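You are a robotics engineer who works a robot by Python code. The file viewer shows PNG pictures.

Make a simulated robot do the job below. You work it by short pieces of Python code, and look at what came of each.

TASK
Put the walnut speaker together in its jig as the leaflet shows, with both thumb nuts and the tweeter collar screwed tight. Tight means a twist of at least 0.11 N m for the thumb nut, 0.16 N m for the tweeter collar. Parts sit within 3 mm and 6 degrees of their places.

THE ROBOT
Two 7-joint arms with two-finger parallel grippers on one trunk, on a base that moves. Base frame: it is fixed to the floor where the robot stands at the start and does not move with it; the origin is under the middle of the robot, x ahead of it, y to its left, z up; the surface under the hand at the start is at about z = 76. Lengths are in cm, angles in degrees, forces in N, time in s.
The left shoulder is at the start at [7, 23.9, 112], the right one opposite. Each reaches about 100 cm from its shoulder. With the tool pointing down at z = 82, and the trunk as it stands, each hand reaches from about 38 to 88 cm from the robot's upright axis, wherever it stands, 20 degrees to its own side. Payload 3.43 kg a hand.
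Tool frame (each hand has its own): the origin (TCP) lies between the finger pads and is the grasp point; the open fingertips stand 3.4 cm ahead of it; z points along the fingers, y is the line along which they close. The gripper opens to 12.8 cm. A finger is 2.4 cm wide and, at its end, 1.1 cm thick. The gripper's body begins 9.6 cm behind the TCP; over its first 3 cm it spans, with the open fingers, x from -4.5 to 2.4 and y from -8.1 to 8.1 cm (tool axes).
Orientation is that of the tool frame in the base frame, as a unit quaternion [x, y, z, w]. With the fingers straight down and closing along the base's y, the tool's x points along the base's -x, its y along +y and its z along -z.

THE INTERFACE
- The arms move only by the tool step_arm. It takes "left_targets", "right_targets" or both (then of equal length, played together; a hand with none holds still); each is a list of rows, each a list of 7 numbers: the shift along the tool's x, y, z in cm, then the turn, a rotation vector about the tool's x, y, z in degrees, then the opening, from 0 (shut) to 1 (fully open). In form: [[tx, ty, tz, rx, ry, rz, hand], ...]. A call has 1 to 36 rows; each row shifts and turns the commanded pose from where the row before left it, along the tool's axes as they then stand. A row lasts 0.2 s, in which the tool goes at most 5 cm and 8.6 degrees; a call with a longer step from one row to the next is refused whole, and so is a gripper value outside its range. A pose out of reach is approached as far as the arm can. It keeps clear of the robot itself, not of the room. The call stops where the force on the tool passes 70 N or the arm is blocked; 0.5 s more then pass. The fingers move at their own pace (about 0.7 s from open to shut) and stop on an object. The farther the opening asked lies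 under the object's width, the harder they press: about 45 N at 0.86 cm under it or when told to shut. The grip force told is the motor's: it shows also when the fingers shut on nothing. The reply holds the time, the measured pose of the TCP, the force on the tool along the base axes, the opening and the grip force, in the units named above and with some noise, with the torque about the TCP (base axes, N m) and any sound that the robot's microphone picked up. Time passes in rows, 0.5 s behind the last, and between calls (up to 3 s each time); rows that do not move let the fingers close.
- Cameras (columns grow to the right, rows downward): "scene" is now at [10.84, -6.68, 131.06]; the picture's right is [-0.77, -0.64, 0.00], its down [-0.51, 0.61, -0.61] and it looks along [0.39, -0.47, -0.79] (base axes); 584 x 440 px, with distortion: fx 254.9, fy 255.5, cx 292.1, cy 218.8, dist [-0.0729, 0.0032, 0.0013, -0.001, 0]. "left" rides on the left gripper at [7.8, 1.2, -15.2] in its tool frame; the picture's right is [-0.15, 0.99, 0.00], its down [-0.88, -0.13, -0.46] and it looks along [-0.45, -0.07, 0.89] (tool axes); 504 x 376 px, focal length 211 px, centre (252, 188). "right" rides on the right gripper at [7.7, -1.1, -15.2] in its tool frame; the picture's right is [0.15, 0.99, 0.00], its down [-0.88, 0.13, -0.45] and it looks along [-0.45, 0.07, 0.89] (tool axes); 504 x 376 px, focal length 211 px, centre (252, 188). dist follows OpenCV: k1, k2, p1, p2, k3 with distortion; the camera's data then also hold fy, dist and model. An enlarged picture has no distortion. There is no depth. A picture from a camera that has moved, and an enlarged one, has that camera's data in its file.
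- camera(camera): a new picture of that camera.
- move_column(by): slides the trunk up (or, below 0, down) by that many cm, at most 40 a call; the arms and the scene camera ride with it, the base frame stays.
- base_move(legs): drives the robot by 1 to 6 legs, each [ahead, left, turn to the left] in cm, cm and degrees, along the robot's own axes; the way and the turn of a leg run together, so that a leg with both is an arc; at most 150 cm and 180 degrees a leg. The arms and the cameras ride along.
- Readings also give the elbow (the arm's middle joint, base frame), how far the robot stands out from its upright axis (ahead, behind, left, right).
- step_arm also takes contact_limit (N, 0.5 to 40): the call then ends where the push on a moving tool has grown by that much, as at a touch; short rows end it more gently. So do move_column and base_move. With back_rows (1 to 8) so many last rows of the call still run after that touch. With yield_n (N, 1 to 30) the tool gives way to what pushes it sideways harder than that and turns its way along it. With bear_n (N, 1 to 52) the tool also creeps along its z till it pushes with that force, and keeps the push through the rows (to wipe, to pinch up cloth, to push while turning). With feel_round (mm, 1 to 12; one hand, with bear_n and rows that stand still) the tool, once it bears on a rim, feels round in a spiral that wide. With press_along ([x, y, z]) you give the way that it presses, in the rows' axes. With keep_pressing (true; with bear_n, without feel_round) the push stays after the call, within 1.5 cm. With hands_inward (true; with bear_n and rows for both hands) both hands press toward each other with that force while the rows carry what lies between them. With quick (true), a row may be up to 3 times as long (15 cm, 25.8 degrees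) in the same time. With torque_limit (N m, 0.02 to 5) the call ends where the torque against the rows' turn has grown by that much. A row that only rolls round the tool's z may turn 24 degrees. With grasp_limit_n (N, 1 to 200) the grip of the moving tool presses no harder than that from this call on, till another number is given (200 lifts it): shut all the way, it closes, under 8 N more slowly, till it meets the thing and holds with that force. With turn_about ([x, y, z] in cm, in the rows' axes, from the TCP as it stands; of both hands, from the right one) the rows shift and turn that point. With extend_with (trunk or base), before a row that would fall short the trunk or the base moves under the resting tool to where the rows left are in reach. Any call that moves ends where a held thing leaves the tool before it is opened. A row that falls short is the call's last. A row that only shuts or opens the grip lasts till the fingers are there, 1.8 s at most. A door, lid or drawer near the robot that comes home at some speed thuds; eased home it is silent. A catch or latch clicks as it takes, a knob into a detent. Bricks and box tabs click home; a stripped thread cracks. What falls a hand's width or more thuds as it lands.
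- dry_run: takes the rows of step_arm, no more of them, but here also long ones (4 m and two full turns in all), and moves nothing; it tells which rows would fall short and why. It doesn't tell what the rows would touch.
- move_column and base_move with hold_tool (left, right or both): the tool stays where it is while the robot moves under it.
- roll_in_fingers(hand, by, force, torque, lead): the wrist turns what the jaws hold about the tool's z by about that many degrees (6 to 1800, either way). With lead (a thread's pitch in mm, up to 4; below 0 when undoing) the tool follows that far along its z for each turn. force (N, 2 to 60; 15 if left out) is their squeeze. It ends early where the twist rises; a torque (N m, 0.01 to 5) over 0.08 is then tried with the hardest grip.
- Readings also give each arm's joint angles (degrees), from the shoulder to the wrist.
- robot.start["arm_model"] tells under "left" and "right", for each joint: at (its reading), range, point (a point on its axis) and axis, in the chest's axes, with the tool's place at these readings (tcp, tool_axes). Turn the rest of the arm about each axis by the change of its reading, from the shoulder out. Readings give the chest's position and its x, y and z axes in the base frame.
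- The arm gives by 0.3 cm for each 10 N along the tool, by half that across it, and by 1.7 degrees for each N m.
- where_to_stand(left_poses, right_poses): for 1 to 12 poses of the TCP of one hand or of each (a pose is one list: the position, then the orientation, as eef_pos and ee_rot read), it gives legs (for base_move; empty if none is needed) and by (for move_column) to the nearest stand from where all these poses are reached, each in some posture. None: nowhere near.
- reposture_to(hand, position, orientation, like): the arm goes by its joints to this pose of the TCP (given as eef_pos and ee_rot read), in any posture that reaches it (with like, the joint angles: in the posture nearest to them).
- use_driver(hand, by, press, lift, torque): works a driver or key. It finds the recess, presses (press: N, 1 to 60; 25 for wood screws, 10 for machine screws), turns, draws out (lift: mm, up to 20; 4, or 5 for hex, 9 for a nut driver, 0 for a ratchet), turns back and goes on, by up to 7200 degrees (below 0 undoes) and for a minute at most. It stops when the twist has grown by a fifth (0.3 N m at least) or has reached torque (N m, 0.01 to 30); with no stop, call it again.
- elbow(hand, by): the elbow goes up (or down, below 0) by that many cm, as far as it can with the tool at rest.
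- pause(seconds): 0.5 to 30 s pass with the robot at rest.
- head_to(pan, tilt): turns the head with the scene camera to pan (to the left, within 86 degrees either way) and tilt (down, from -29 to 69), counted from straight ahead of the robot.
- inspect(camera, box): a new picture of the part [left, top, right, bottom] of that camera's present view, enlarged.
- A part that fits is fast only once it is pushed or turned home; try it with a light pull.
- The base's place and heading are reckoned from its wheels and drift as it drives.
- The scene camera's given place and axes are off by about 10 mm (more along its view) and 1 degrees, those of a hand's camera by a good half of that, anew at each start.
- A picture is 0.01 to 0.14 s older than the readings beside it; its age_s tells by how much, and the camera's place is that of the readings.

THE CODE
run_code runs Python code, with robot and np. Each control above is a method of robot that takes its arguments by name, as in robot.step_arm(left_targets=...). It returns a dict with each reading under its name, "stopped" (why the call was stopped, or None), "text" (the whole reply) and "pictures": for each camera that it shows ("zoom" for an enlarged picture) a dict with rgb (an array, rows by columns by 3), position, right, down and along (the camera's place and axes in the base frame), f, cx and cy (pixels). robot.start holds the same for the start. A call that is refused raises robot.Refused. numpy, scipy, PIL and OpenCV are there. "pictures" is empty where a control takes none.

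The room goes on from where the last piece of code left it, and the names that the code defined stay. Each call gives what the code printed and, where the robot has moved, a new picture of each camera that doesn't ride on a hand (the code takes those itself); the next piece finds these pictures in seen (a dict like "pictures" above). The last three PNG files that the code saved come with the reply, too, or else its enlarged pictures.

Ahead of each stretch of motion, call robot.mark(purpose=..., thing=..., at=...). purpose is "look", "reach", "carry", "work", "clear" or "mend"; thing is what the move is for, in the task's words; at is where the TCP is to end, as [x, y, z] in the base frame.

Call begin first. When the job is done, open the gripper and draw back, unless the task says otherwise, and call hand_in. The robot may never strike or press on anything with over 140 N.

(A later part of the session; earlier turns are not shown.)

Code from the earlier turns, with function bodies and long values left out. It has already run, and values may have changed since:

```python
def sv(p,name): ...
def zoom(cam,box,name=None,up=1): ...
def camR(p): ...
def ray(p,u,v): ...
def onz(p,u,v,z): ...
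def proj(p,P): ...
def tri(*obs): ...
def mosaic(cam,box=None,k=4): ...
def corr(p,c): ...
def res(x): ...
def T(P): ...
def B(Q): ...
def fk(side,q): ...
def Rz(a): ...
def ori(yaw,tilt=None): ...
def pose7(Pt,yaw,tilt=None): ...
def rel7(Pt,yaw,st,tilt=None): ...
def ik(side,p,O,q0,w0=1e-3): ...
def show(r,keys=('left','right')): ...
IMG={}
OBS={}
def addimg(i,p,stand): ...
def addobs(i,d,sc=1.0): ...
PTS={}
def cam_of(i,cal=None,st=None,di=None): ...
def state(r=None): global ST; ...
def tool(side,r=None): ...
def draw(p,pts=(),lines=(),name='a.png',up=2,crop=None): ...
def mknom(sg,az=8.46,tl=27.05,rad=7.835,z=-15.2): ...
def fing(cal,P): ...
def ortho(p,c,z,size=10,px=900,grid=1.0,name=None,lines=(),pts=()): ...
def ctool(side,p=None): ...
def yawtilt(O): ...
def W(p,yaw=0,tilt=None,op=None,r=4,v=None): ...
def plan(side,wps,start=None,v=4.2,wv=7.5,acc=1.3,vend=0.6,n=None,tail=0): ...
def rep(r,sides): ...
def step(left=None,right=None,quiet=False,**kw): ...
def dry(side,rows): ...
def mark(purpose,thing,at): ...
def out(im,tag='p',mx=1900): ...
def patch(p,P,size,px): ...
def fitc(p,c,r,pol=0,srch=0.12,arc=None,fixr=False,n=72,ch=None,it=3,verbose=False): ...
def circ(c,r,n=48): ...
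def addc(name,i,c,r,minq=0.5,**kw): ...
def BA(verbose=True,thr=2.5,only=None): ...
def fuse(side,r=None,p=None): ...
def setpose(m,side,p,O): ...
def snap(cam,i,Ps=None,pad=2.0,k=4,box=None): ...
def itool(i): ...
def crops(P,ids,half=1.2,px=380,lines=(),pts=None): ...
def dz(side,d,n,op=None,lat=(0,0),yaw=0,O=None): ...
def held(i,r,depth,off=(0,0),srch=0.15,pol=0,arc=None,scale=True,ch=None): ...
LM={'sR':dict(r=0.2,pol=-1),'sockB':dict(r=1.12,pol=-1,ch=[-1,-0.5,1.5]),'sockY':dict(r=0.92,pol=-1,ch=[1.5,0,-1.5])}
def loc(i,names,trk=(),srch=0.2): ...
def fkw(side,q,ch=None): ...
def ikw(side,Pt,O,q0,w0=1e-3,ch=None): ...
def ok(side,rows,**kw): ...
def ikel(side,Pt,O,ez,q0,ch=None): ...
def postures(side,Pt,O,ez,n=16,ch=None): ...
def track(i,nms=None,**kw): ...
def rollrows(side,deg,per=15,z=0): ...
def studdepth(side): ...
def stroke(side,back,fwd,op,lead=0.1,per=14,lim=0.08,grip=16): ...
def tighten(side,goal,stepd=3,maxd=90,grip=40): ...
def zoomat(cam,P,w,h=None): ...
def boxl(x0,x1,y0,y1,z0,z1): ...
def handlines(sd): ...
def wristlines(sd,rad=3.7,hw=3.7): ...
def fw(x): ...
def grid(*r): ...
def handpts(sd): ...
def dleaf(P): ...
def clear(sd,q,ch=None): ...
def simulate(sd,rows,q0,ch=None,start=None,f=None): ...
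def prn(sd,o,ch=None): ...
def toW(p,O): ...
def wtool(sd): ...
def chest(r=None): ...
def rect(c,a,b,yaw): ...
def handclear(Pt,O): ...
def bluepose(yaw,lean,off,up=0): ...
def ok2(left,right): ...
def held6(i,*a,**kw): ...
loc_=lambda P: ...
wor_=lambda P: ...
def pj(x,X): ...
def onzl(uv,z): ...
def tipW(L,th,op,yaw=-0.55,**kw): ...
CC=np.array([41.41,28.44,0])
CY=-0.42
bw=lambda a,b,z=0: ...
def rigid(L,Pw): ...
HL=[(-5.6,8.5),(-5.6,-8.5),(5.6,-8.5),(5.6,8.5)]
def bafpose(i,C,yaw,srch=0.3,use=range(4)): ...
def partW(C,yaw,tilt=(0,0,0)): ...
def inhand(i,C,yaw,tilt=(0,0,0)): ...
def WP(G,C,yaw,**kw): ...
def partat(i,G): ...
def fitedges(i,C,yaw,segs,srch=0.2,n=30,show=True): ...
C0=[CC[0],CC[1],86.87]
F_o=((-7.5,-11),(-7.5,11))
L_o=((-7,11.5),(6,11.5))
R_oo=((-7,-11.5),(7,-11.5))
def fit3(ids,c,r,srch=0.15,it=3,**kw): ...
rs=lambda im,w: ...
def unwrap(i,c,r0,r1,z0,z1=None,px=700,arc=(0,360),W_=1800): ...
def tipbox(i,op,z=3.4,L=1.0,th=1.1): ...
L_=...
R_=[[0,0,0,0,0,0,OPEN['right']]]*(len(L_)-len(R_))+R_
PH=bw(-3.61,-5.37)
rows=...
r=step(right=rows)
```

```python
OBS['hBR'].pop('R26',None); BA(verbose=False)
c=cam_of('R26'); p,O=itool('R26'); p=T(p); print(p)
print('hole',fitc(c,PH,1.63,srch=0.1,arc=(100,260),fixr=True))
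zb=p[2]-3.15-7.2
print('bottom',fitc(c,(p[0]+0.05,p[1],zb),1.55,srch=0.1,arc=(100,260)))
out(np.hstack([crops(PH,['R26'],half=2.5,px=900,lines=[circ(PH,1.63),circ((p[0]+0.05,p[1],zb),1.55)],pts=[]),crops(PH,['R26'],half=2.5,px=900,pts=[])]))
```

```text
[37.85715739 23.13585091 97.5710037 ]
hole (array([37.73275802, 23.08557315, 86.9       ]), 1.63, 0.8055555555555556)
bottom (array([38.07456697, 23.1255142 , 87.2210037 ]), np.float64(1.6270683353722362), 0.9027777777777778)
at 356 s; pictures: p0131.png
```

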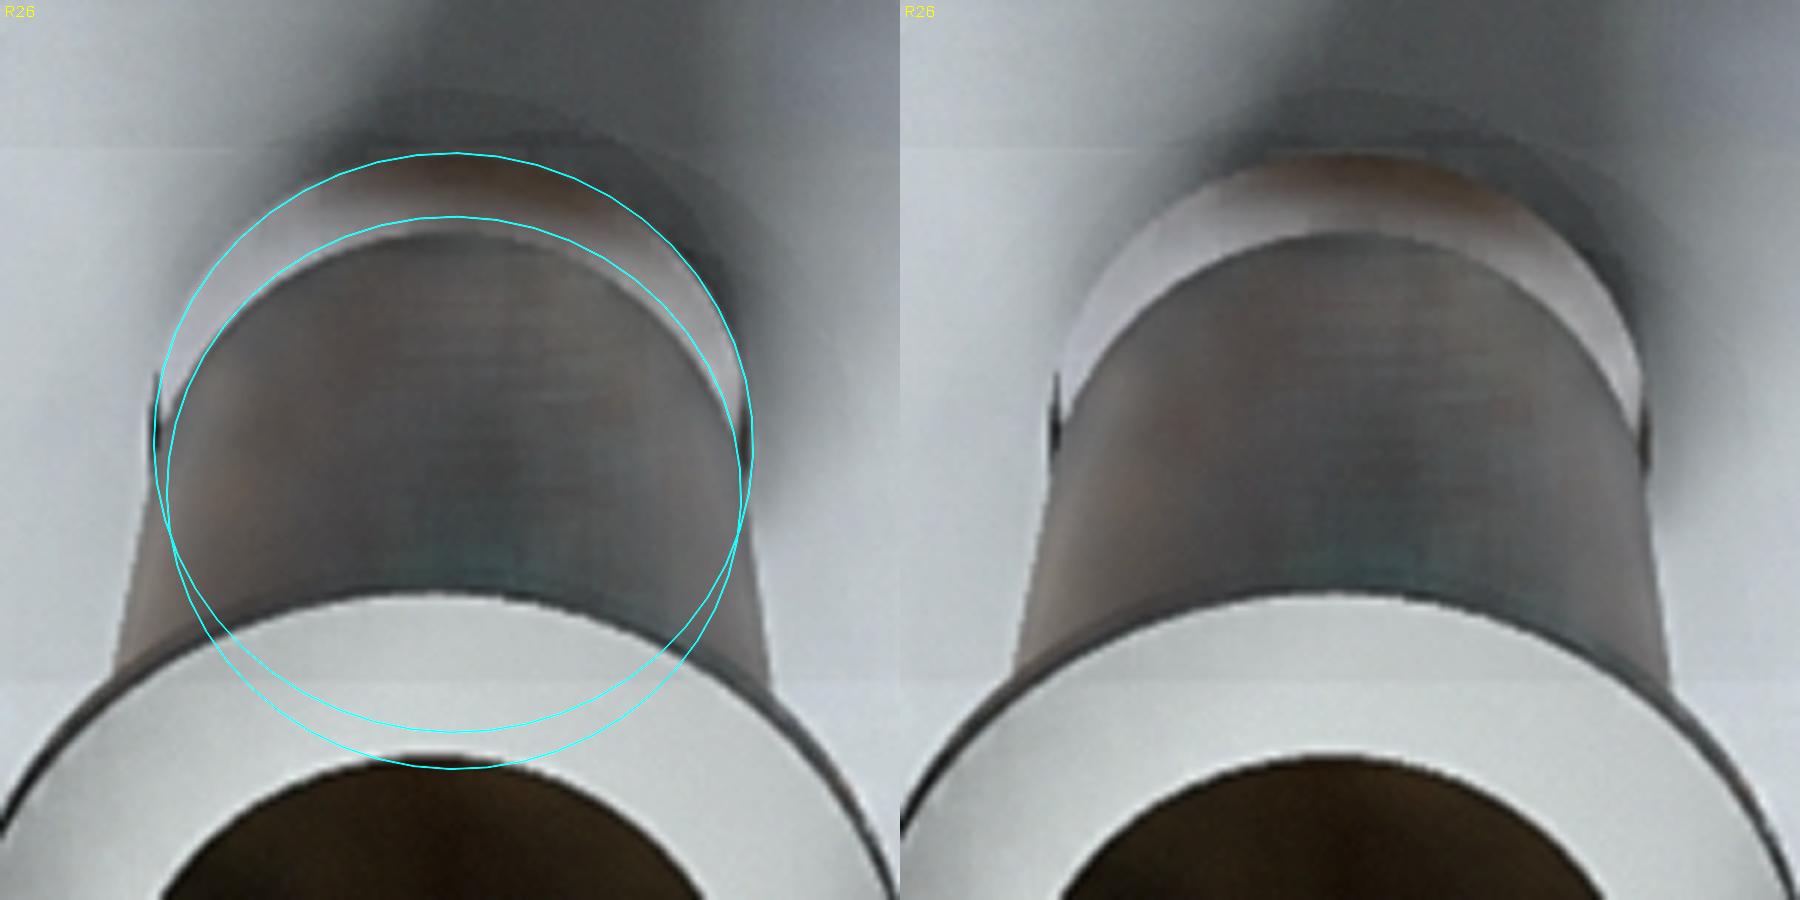

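```python
p25=T(itool('R25')[0]); print('R25 bottom',fitc(cam_of('R25'),(p25[0]+0.1,p25[1],p25[2]-10.35),1.57,srch=0.15,arc=(110,250),fixr=True)[0]-p25); print('R26 bottom',fitc(c,(p[0]+0.1,p[1],zb),1.57,srch=0.15,arc=(110,250),fixr=True)[0]-p)
O=itool('R26')[1]
r=step(right=dz('right',0.1,2,lat=(-0.13,-0.03),O=O)+dz('right',0.4,3,O=O)+dz('right',1.2,3,O=O),contact_limit=3)
snap('right','R27'); p=loc('R27',['hFL','hFR','hBL'],trk=['ps1','ps2','dome']); held('R27',1.29,3.13,pol=1)
out(crops(PH,['R27'],half=3.5,px=900,lines=[circ(PH,1.63)],pts=[]))
```

```text
R25 bottom [  0.16221656   0.03059769 -10.35      ]
R26 bottom [ 1.44288273e-01 -9.63707197e-03 -1.03500000e+01]
t 358.3 stopped: None ["right joints allow a turn about the tool's z of: [60.0, -330.0]"] chest z 135.39
  right [37.95 23.15 95.93] yaw -0.13 tilt [-0.17 -0.  ] eef [37.91 23.24 95.96] F [ 0.5 -0.3  0.4] M [-0.04  0.01 -0.01] op 3.82 g 22.1 q [63, 15, -98, 136, 62, -99, 119] elb [ 51.  -8. 117.]
hFL R27 [35.815 37.025 86.92 ] 0.386 1.0
hFR R27 [35.653 20.05  86.998] 0.383 1.0
hBL R27 [46.976 36.908 86.972] 0.379 1.0
[('ps1', 0.99, 0.02, 0.03), ('dome', 0.98, -0.0, 0.07)]
R27 tool [37.657 23.204 95.954] -0.01 [-0.11  0.04  0.  ] DIM [-0.03  0.03  0.   -0.01 -0.02  0.03]
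held [ 0.041 -0.007 -3.13 ] r 1.291 q 1.0 scaled [ 0.036 -0.007 -3.121]
at 358 s; pictures: scene, p0132.png
```

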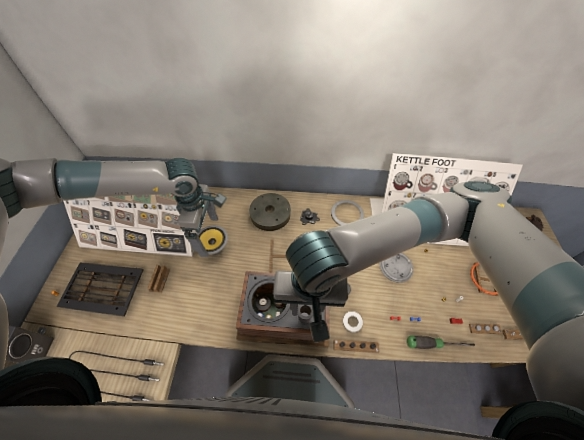

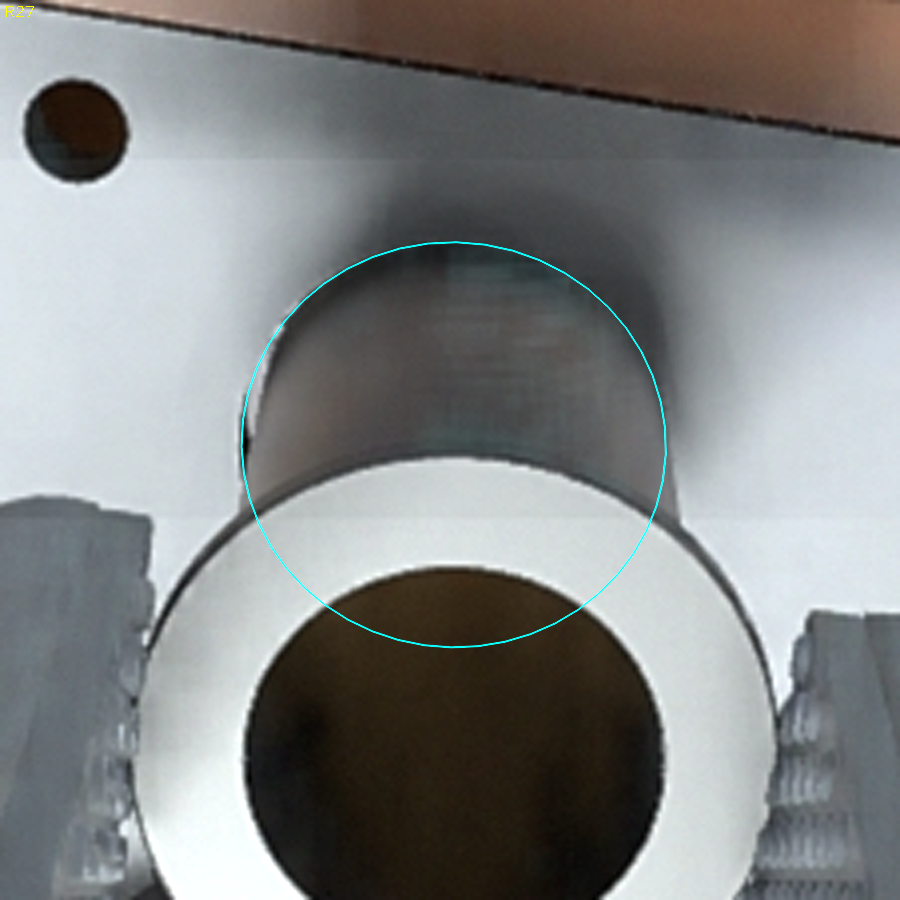

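```python
O=itool('R27')[1]
r=step(right=dz('right',5.1,10,lat=(0.03,-0.07),O=O)+dz('right',1.0,6,O=O),contact_limit=10)
snap('right','R28'); p=loc('R28',['hFL','hFR','hBL'],trk=['ps1','ps2']); held('R28',1.29,3.13,pol=1)
out(IMG['R28'])
```

```text
t 362.0 stopped: stopped in row 16 (right hand): the force on the tool changed by as much as was asked; the commanded pose now lies on the row's line, as far along as the tool got ["right joints allow a turn about the tool's z of: [70.0, -320.0]", "stopped in row 16 (right hand): the force on the tool changed by as much as was asked; the commanded pose now lies on the row's line, as far along as the tool got"] chest z 135.46
  right [38.13 23.   90.58] yaw -0.28 tilt [0.02 0.08] eef [38.11 23.01 90.41] F [-0.5 -0.3 -0.4] M [-0.01  0.02 -0.03] op 3.82 g 22.2 q [59, 17, -102, 131, 54, -95, 114] elb [ 49.  -9. 113.]
hFL R28 [35.992 37.05  86.957] 0.388 1.0
hFR R28 [35.807 20.037 87.002] 0.39 1.0
hBL R28 [47.185 36.922 86.992] 0.385 0.97
[('ps1', 0.99, 0.08, -0.11)]
R28 tool [37.71  23.024 90.458] -0.05 [-0.    0.09  0.  ] DIM [-0.01 -0.1  -0.01  0.05 -0.   -0.  ]
held [ 0.036  0.    -3.13 ] r 1.291 q 1.0 scaled [ 2.800e-02 -1.000e-03 -3.111e+00]
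at 362 s; pictures: scene, p0133.png
```

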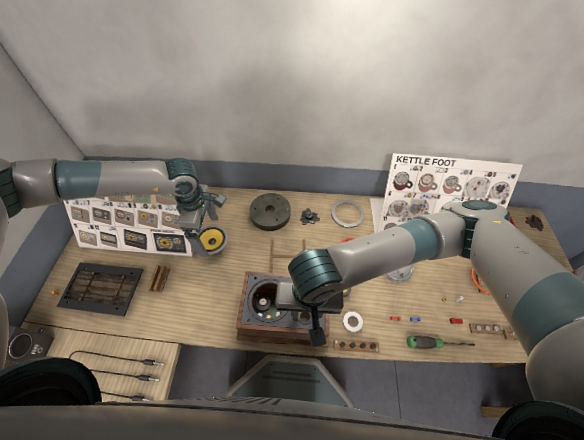

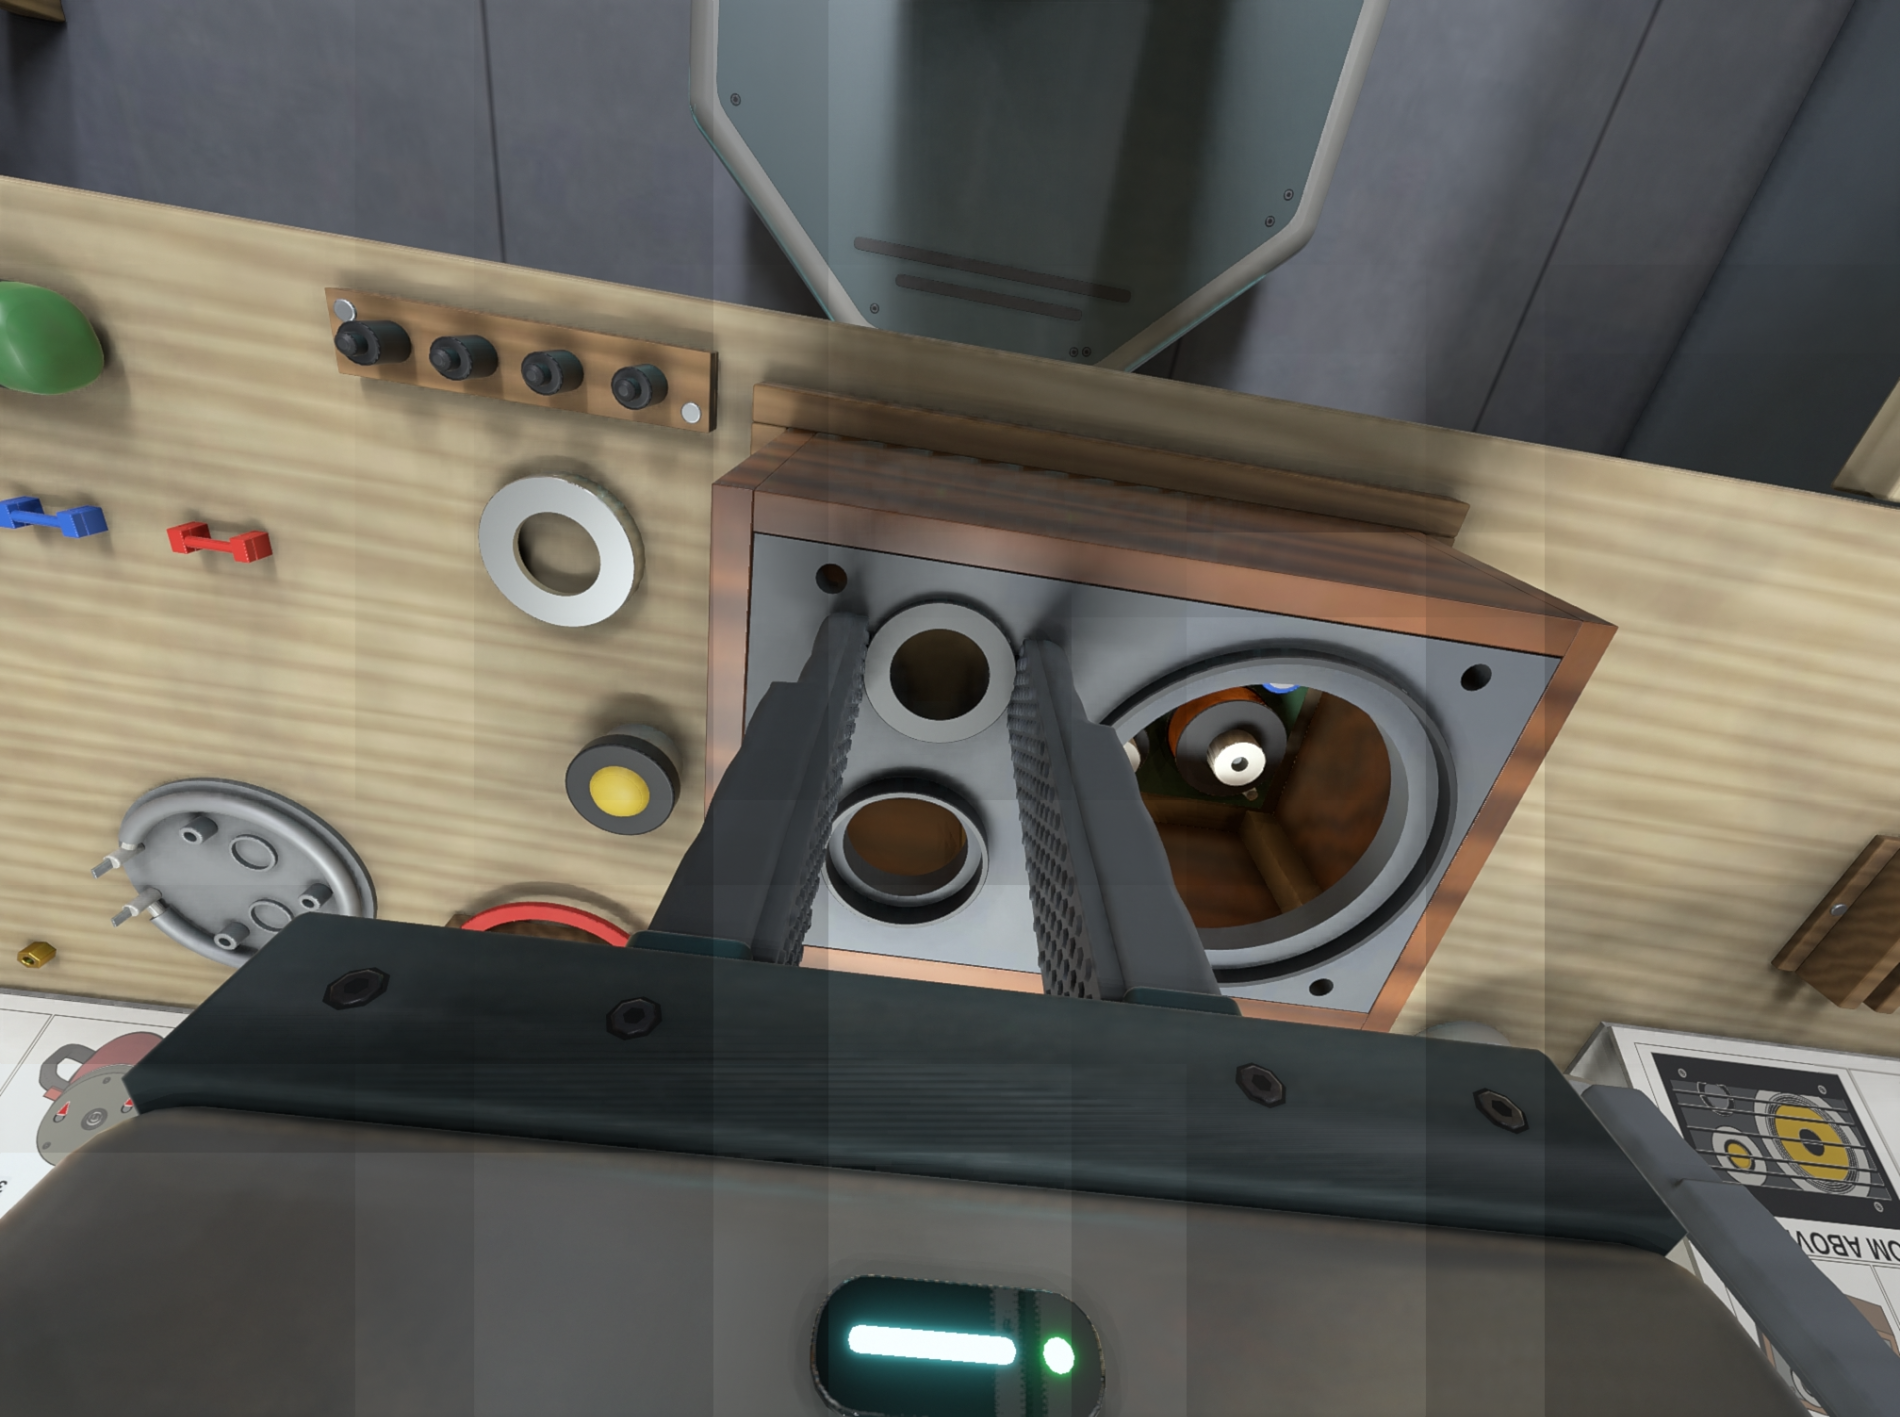

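```python
mark('work','port tube',(37.74,23.07,90.6))
O=itool('R28')[1]
rows=[[0,0,0,0,0,0,4.4/12.8]]+dz('right',-0.55,2,op=4.4,lat=(0.03,0.05),O=O)+dz('right',0,2,op=2.3,O=O)
r=step(right=rows,quiet=True)
r=step(right=dz('right',1.3,6,op=2.3,O=O),contact_limit=22)
snap('right','R29'); p=loc('R29',['hFL','hFR','hBL'],trk=['ps1','ps2']); out(IMG['R29'])
```

```text
t 366.1 stopped: stopped in row 6 (right hand): the force on the tool changed by as much as was asked; the commanded pose now lies on the row's line, as far along as the tool got ["right joints allow a turn about the tool's z of: [70.0, -320.0]", 'heard: snap, pop', "stopped in row 6 (right hand): the force on the tool changed by as much as was asked; the commanded pose now lies on the row's line, as far along as the tool got"] chest z 135.44
  right [38.03 23.2  90.64] yaw -0.13 tilt [-0.03  0.25] eef [37.86 23.15 90.7 ] F [-1.1  1.3  3.9] M [ 0.04 -0.07  0.  ] op 2.28 g 0.1 q [59, 17, -101, 132, 54, -95, 114] elb [ 49.  -9. 113.]
hFL R29 [35.773 36.9   87.008] 0.383 1.0
hFR R29 [35.642 20.048 87.005] 0.385 1.0
hBL R29 [46.87  36.802 86.999] 0.378 0.97
[('ps1', 0.99, 0.0, 0.03)]
R29 tool [37.665 23.198 90.738] 0.02 [ 0.01  0.23 -0.  ] DIM [-0.02  0.04 -0.05 -0.03  0.01  0.06]
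at 366 s; pictures: scene, p0134.png
```

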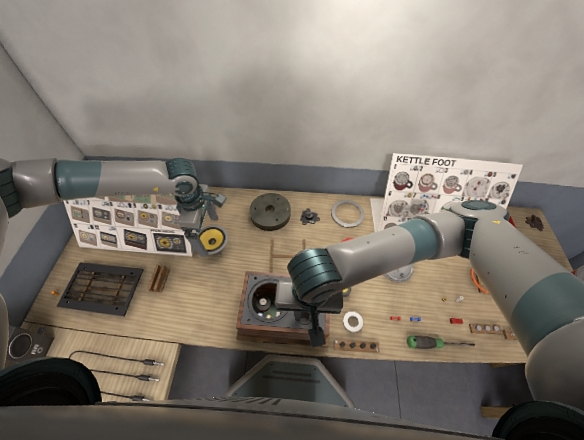

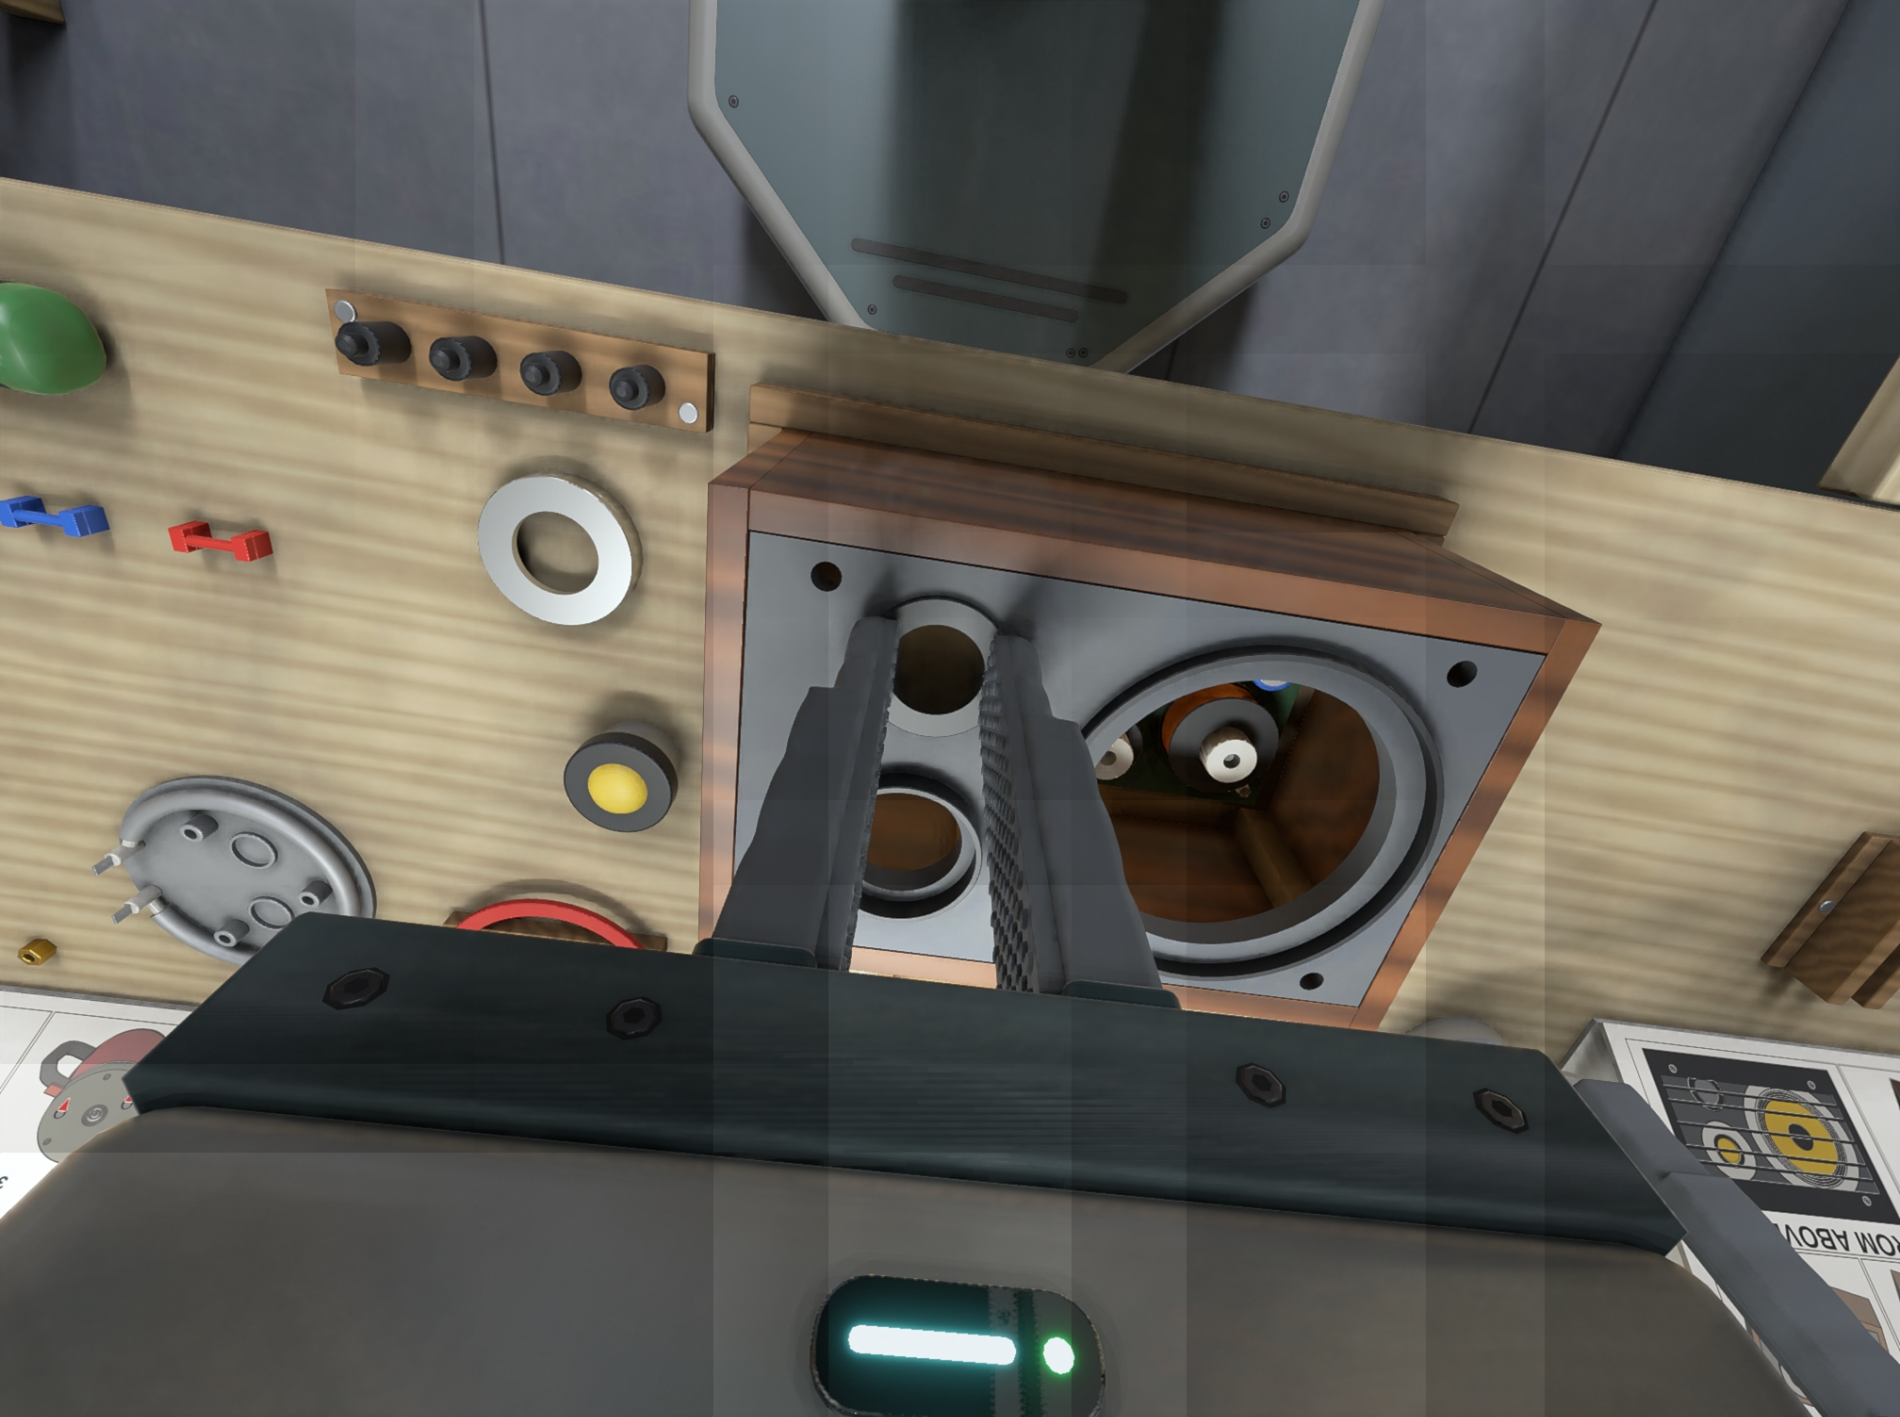

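```python
mark('work','port tube',(37.74,23.1,90.45))
O=itool('R29')[1]
r=step(right=dz('right',-0.3,1,op=2.3,lat=(0.04,-0.08),O=O)+dz('right',0,2,op=4.5,O=O)+dz('right',0.40,2,op=4.5,O=O)+[[0]*7]+[[0]*7]*3,grasp_limit_n=22)
snap('right','R30'); p=loc('R30',['hFL','hFR','hBL'],trk=['ps1','ps2']); held('R30',1.29,3.17,pol=1)
print([l for l in r['text'].split('\n') if 'force' in l])
out(crops(PH,['R30'],half=3.5,px=900,pts=[]))
```

```text
t 369.6 stopped: None ["right joints allow a turn about the tool's z of: [70.0, -320.0]"] chest z 135.47
  right [38.15 22.98 90.67] yaw -0.14 tilt [0.03 0.13] eef [38.06 22.89 90.51] F [ 1.   3.1 -0.1] M [ 0.04 -0.06  0.01] op 3.83 g 21.9 q [59, 17, -101, 131, 54, -95, 114] elb [ 49.  -9. 113.]
hFL R30 [35.847 36.909 86.985] 0.388 1.0
hFR R30 [35.714 19.9   87.001] 0.39 1.0
hBL R30 [47.079 36.847 86.966] 0.384 1.0
[('ps1', 0.99, -0.03, -0.05)]
R30 tool [37.791 23.05  90.559] 0.03 [ 0.04  0.25 -0.  ] DIM [ 0.09 -0.    0.03  0.03 -0.04  0.03]
held [-1.18e-01 -1.00e-03 -3.17e+00] r 1.281 q 1.0 scaled [-0.059  0.006 -3.305]
['left_force: [0.1, -0.6, 0.0]', 'left_mean force: [-0.02, 0.22, 0.02]', 'left_grasp_force: 0.0', 'right_force: [3.2, 0.8, -0.1]', 'right_mean force: [1.22, 0.59, 0.22]', 'right_grasp_force: 21.9']
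at 370 s; pictures: scene, p0135.png
```

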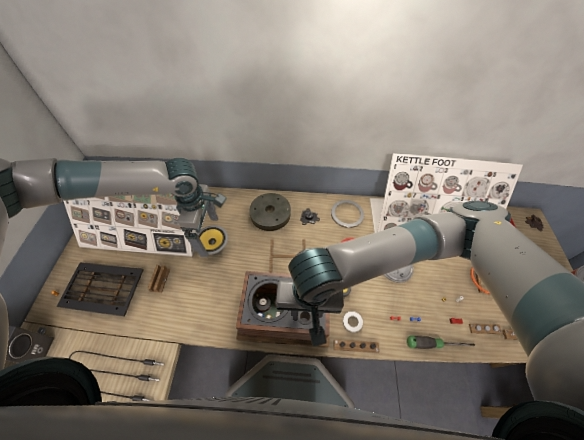

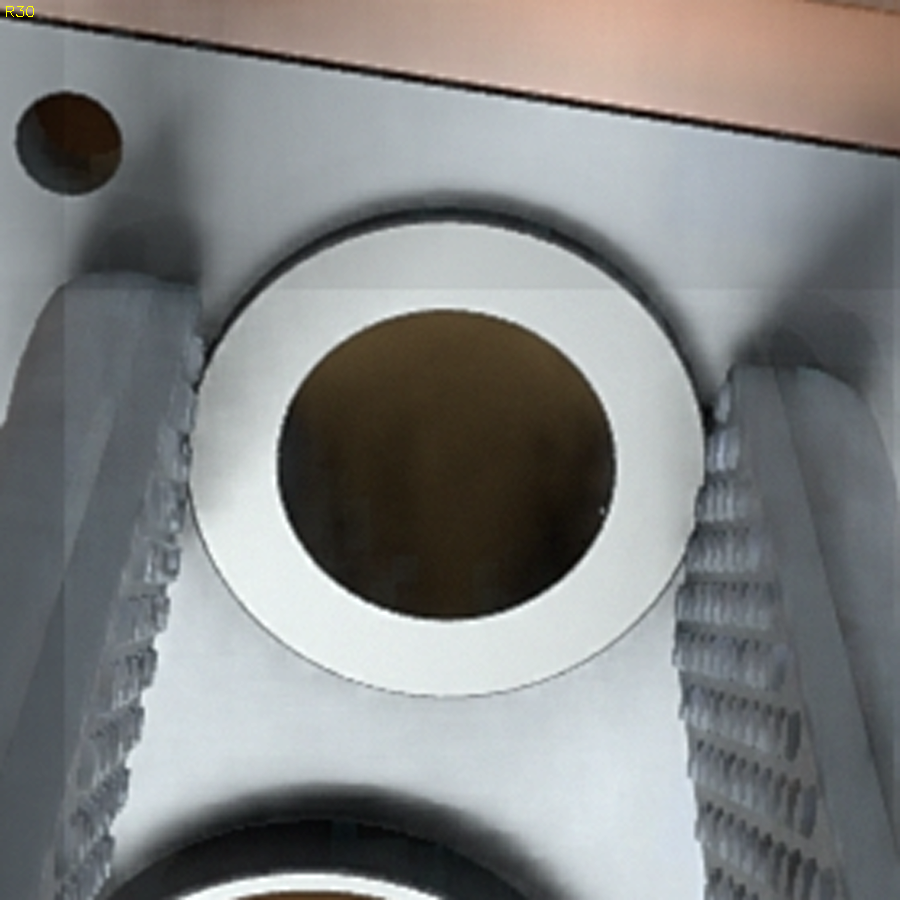

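```python
O=itool('R30')[1]
r=step(right=dz('right',-0.17,2,op=0,O=O)+[[0]*7]*4)
print([l for l in r['text'].split('\n') if 'force' in l and 'right' in l])
snap('right','R31'); p=loc('R31',['hFL','hFR','hBL'],trk=['ps1','ps2']); held('R31',1.29,3.3,pol=1)
out(np.hstack([crops(PH,['R30','R31'],half=3.5,px=900,pts=[])]))
```

```text
t 370.8 stopped: None ["right joints allow a turn about the tool's z of: [70.0, -320.0]"] chest z 135.47
  right [38.09 23.1  90.67] yaw -0.05 tilt [0.09 0.16] eef [38.08 23.   90.59] F [ 2.3  1.8 -0.4] M [ 0.07 -0.06  0.03] op 3.83 g 21.8 q [59, 17, -101, 132, 54, -95, 114] elb [ 49.  -9. 113.]
['right_force: [2.7, -1.0, -0.4]', 'right_mean force: [2.49, -0.39, -1.31]', 'right_grasp_force: 21.8']
hFL R31 [35.854 37.089 86.98 ] 0.39 1.0
hFR R31 [35.717 20.009 86.986] 0.39 1.0
hBL R31 [47.028 36.938 86.974] 0.383 1.0
[('ps1', 1.0, 0.08, 0.0)]
R31 tool [37.772 23.048 90.594] 0.05 [-0.01  0.2   0.  ] DIM [-0.02 -0.03  0.03  0.   -0.07  0.03]
held [-5.8e-02  3.0e-03 -3.3e+00] r 1.287 q 1.0 scaled [-0.041  0.004 -3.337]
at 371 s; pictures: scene, p0136.png
```

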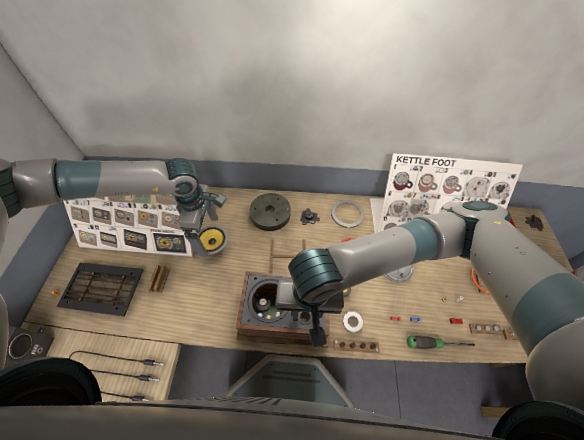

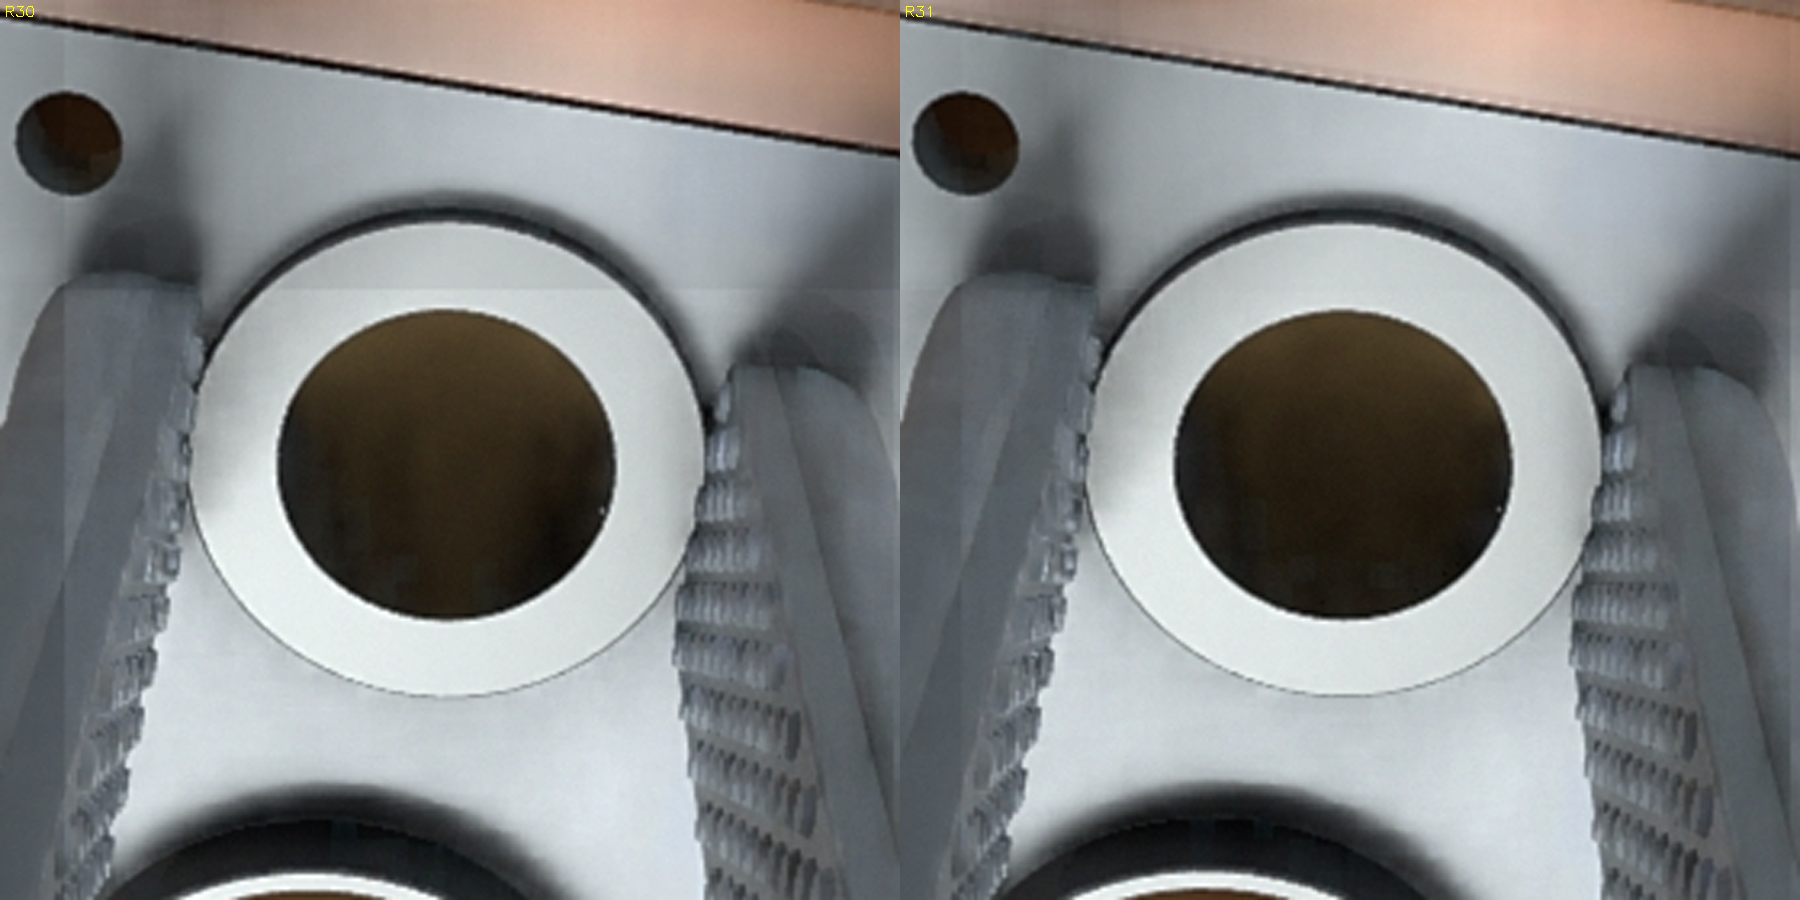

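```python
r=step(right=dz('right',-0.15,2,op=0,O=O)+[[0]*7]*4)
print([l for l in r['text'].split('\n') if 'force' in l and 'right' in l])
snap('right','R32'); p=loc('R32',['hFL','hFR','hBL'],trk=['ps1','ps2']); held('R32',1.29,3.3,pol=1)
out(np.hstack([crops(PH,['R30','R32'],half=3.5,px=900,pts=[])]))
```

```text
t 372.1 stopped: None ["right joints allow a turn about the tool's z of: [70.0, -320.0]", 'heard: pop'] chest z 135.47
  right [38.02 23.   90.74] yaw -0.19 tilt [-0.05  0.29] eef [38.06 22.87 90.94] F [0.3 1.1 1.2] M [ 0.    0.02 -0.03] op 3.79 g 20.6 q [59, 17, -101, 132, 55, -95, 114] elb [ 49.  -9. 114.]
['right_force: [1.1, 0.3, 1.2]', 'right_mean force: [0.02, -0.07, 0.16]', 'right_grasp_force: 20.6']
hFL R32 [35.708 36.805 87.018] 0.384 1.0
hFR R32 [35.599 19.93  86.975] 0.387 1.0
hBL R32 [46.864 36.756 86.969] 0.38 1.0
[('ps1', 0.99, -0.03, 0.02)]
R32 tool [37.788 23.024 90.93 ] -0.02 [-0.06  0.34  0.  ] DIM [ 0.05  0.1  -0.05  0.01 -0.03  0.06]
held [-9.1e-02 -2.0e-03 -3.3e+00] r 1.287 q 1.0 scaled [-0.072  0.    -3.344]
at 372 s; pictures: scene, p0137.png
```

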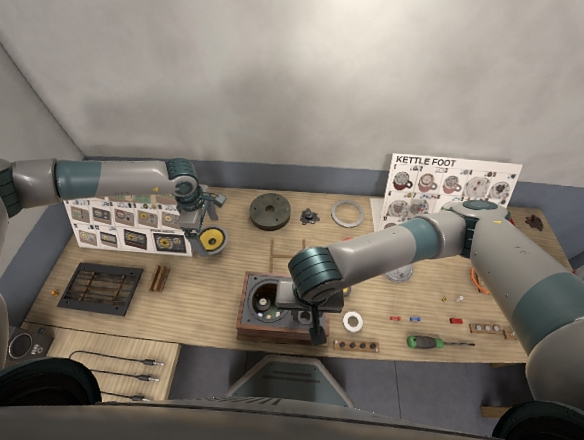

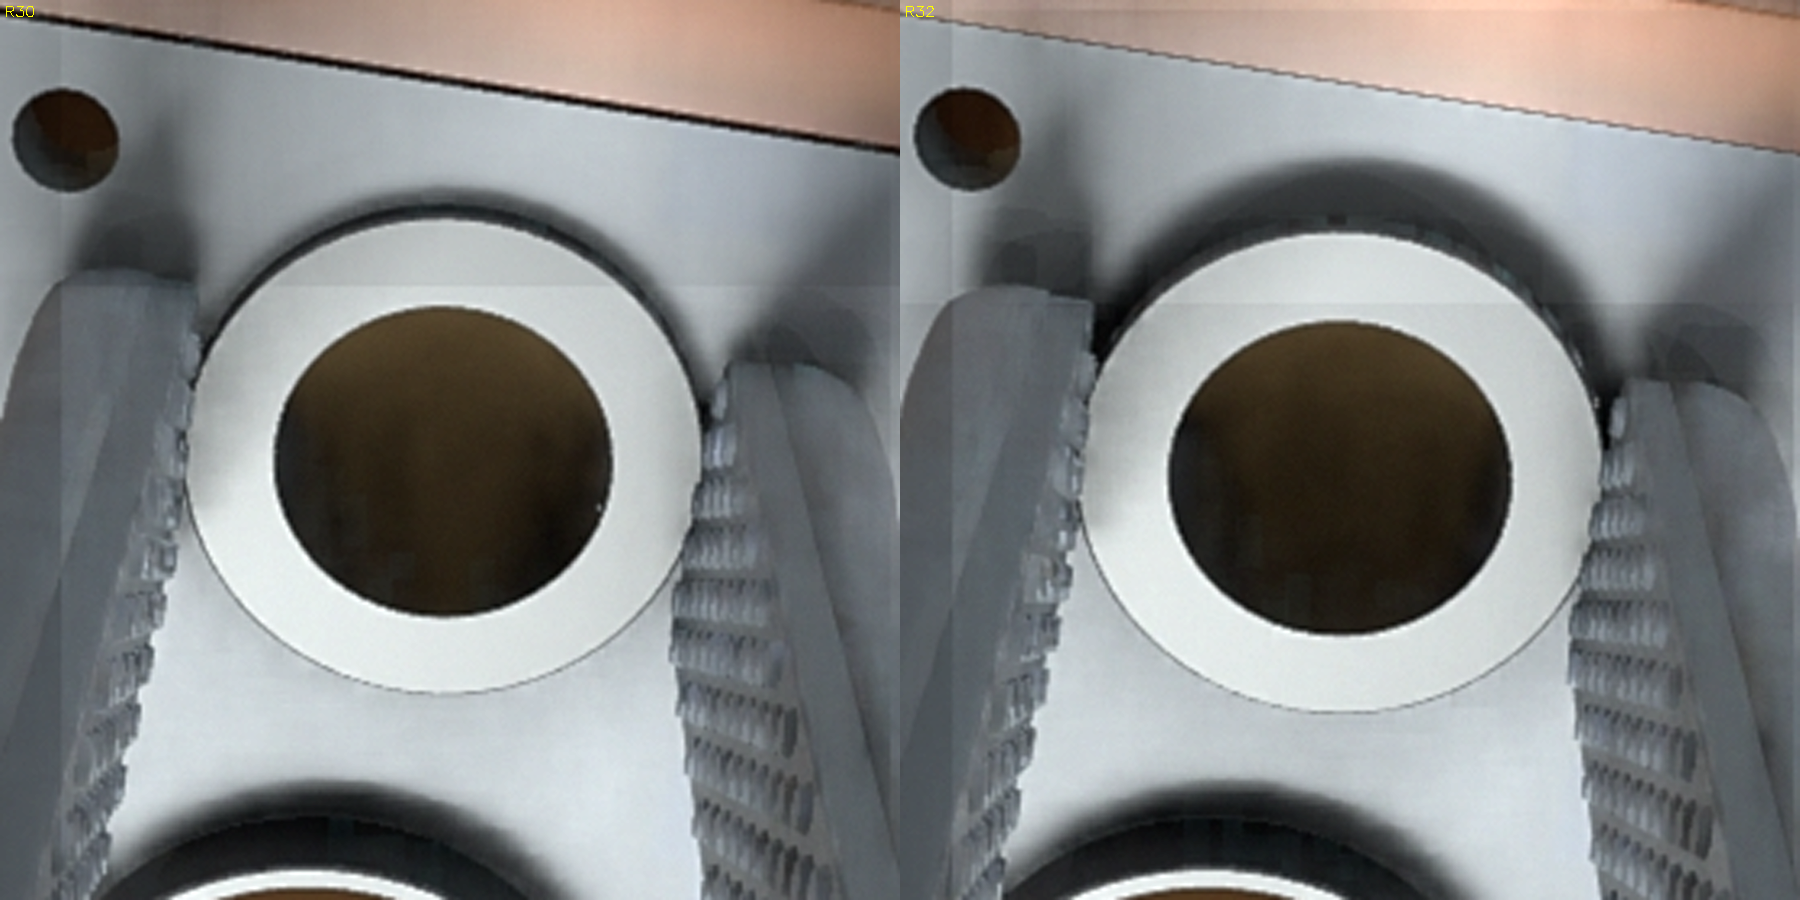

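```python
import io,contextlib
def relbaf(i,segs):
    with contextlib.redirect_stdout(io.StringIO()):
        c=cam_of(i); Ls=[];Ps=[]
        for k in range(4):
            cc,rr,q=fitc(c,bw(*HL[k],0.05),0.39,srch=0.2)
            if q>0.8 and abs(rr-0.39)<0.03: Ls.append(HL[k]); Ps.append(cc)
        o=rigid(Ls,Ps)
    Cc,yc=fitedges(i,[CC[0],CC[1],86.93],CY,segs,show=False)
    print(i,len(Ls),'baffle',o[0].round(3),round(o[1],2),'scale %.4f'%o[2],'cab',Cc[:2].round(3),round(yc,2),'rel',(o[0]-Cc[:2]).round(3),round(o[1]-yc,2))
sg=[F_o,L_o,((-7,-11.5),(1,-11.5))]
for i in ['S13','R26','R27','R28','R29','R30','R31','R32']: relbaf(i,sg)
snap('scene','S15',box=[200,200,400,365]); track('S15',['k1','k2','k4','k5','ps1','ps2','dome','conn']); relbaf('S15',sg)
out(np.vstack([np.hstack([ortho(cam_of(i),wor_((a,b,0))[:2],86.93,size=4,px=370,grid=0) for i in ['R28','R29','R30','R31','R32']]) for a,b in [(-6,9.5),(-6,-9.5),(6,9.5),(6,-4)]]))
```

```text
S13 4 baffle [41.375 28.44 ] -0.53 scale 0.9991 cab [41.403 28.452] -0.37 rel [-0.028 -0.012] -0.16
R26 3 baffle [41.368 28.434] -0.52 scale 0.9987 cab [41.395 28.431] -0.45 rel [-0.027  0.004] -0.07
R27 3 baffle [41.366 28.436] -0.5 scale 0.9989 cab [41.388 28.439] -0.4 rel [-0.022 -0.003] -0.09
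R28 3 baffle [41.37  28.435] -0.54 scale 0.9993 cab [41.395 28.437] -0.43 rel [-0.025 -0.002] -0.12
R29 3 baffle [41.365 28.435] -0.5 scale 0.9982 cab [41.399 28.44 ] -0.4 rel [-0.033 -0.005] -0.1
R30 3 baffle [41.373 28.429] -0.45 scale 1.0006 cab [41.396 28.49 ] -0.39 rel [-0.022 -0.061] -0.06
R31 3 baffle [41.36  28.425] -0.5 scale 0.9997 cab [41.417 28.442] -0.49 rel [-0.057 -0.017] -0.01
R32 3 baffle [41.362 28.426] -0.49 scale 1.0003 cab [41.445 28.49 ] -0.44 rel [-0.083 -0.064] -0.05
S15 2 baffle [41.32  28.383] -0.45 scale 0.9993 cab [41.413 28.457] -0.4 rel [-0.093 -0.074] -0.05
at 372 s; pictures: p0138.png
```

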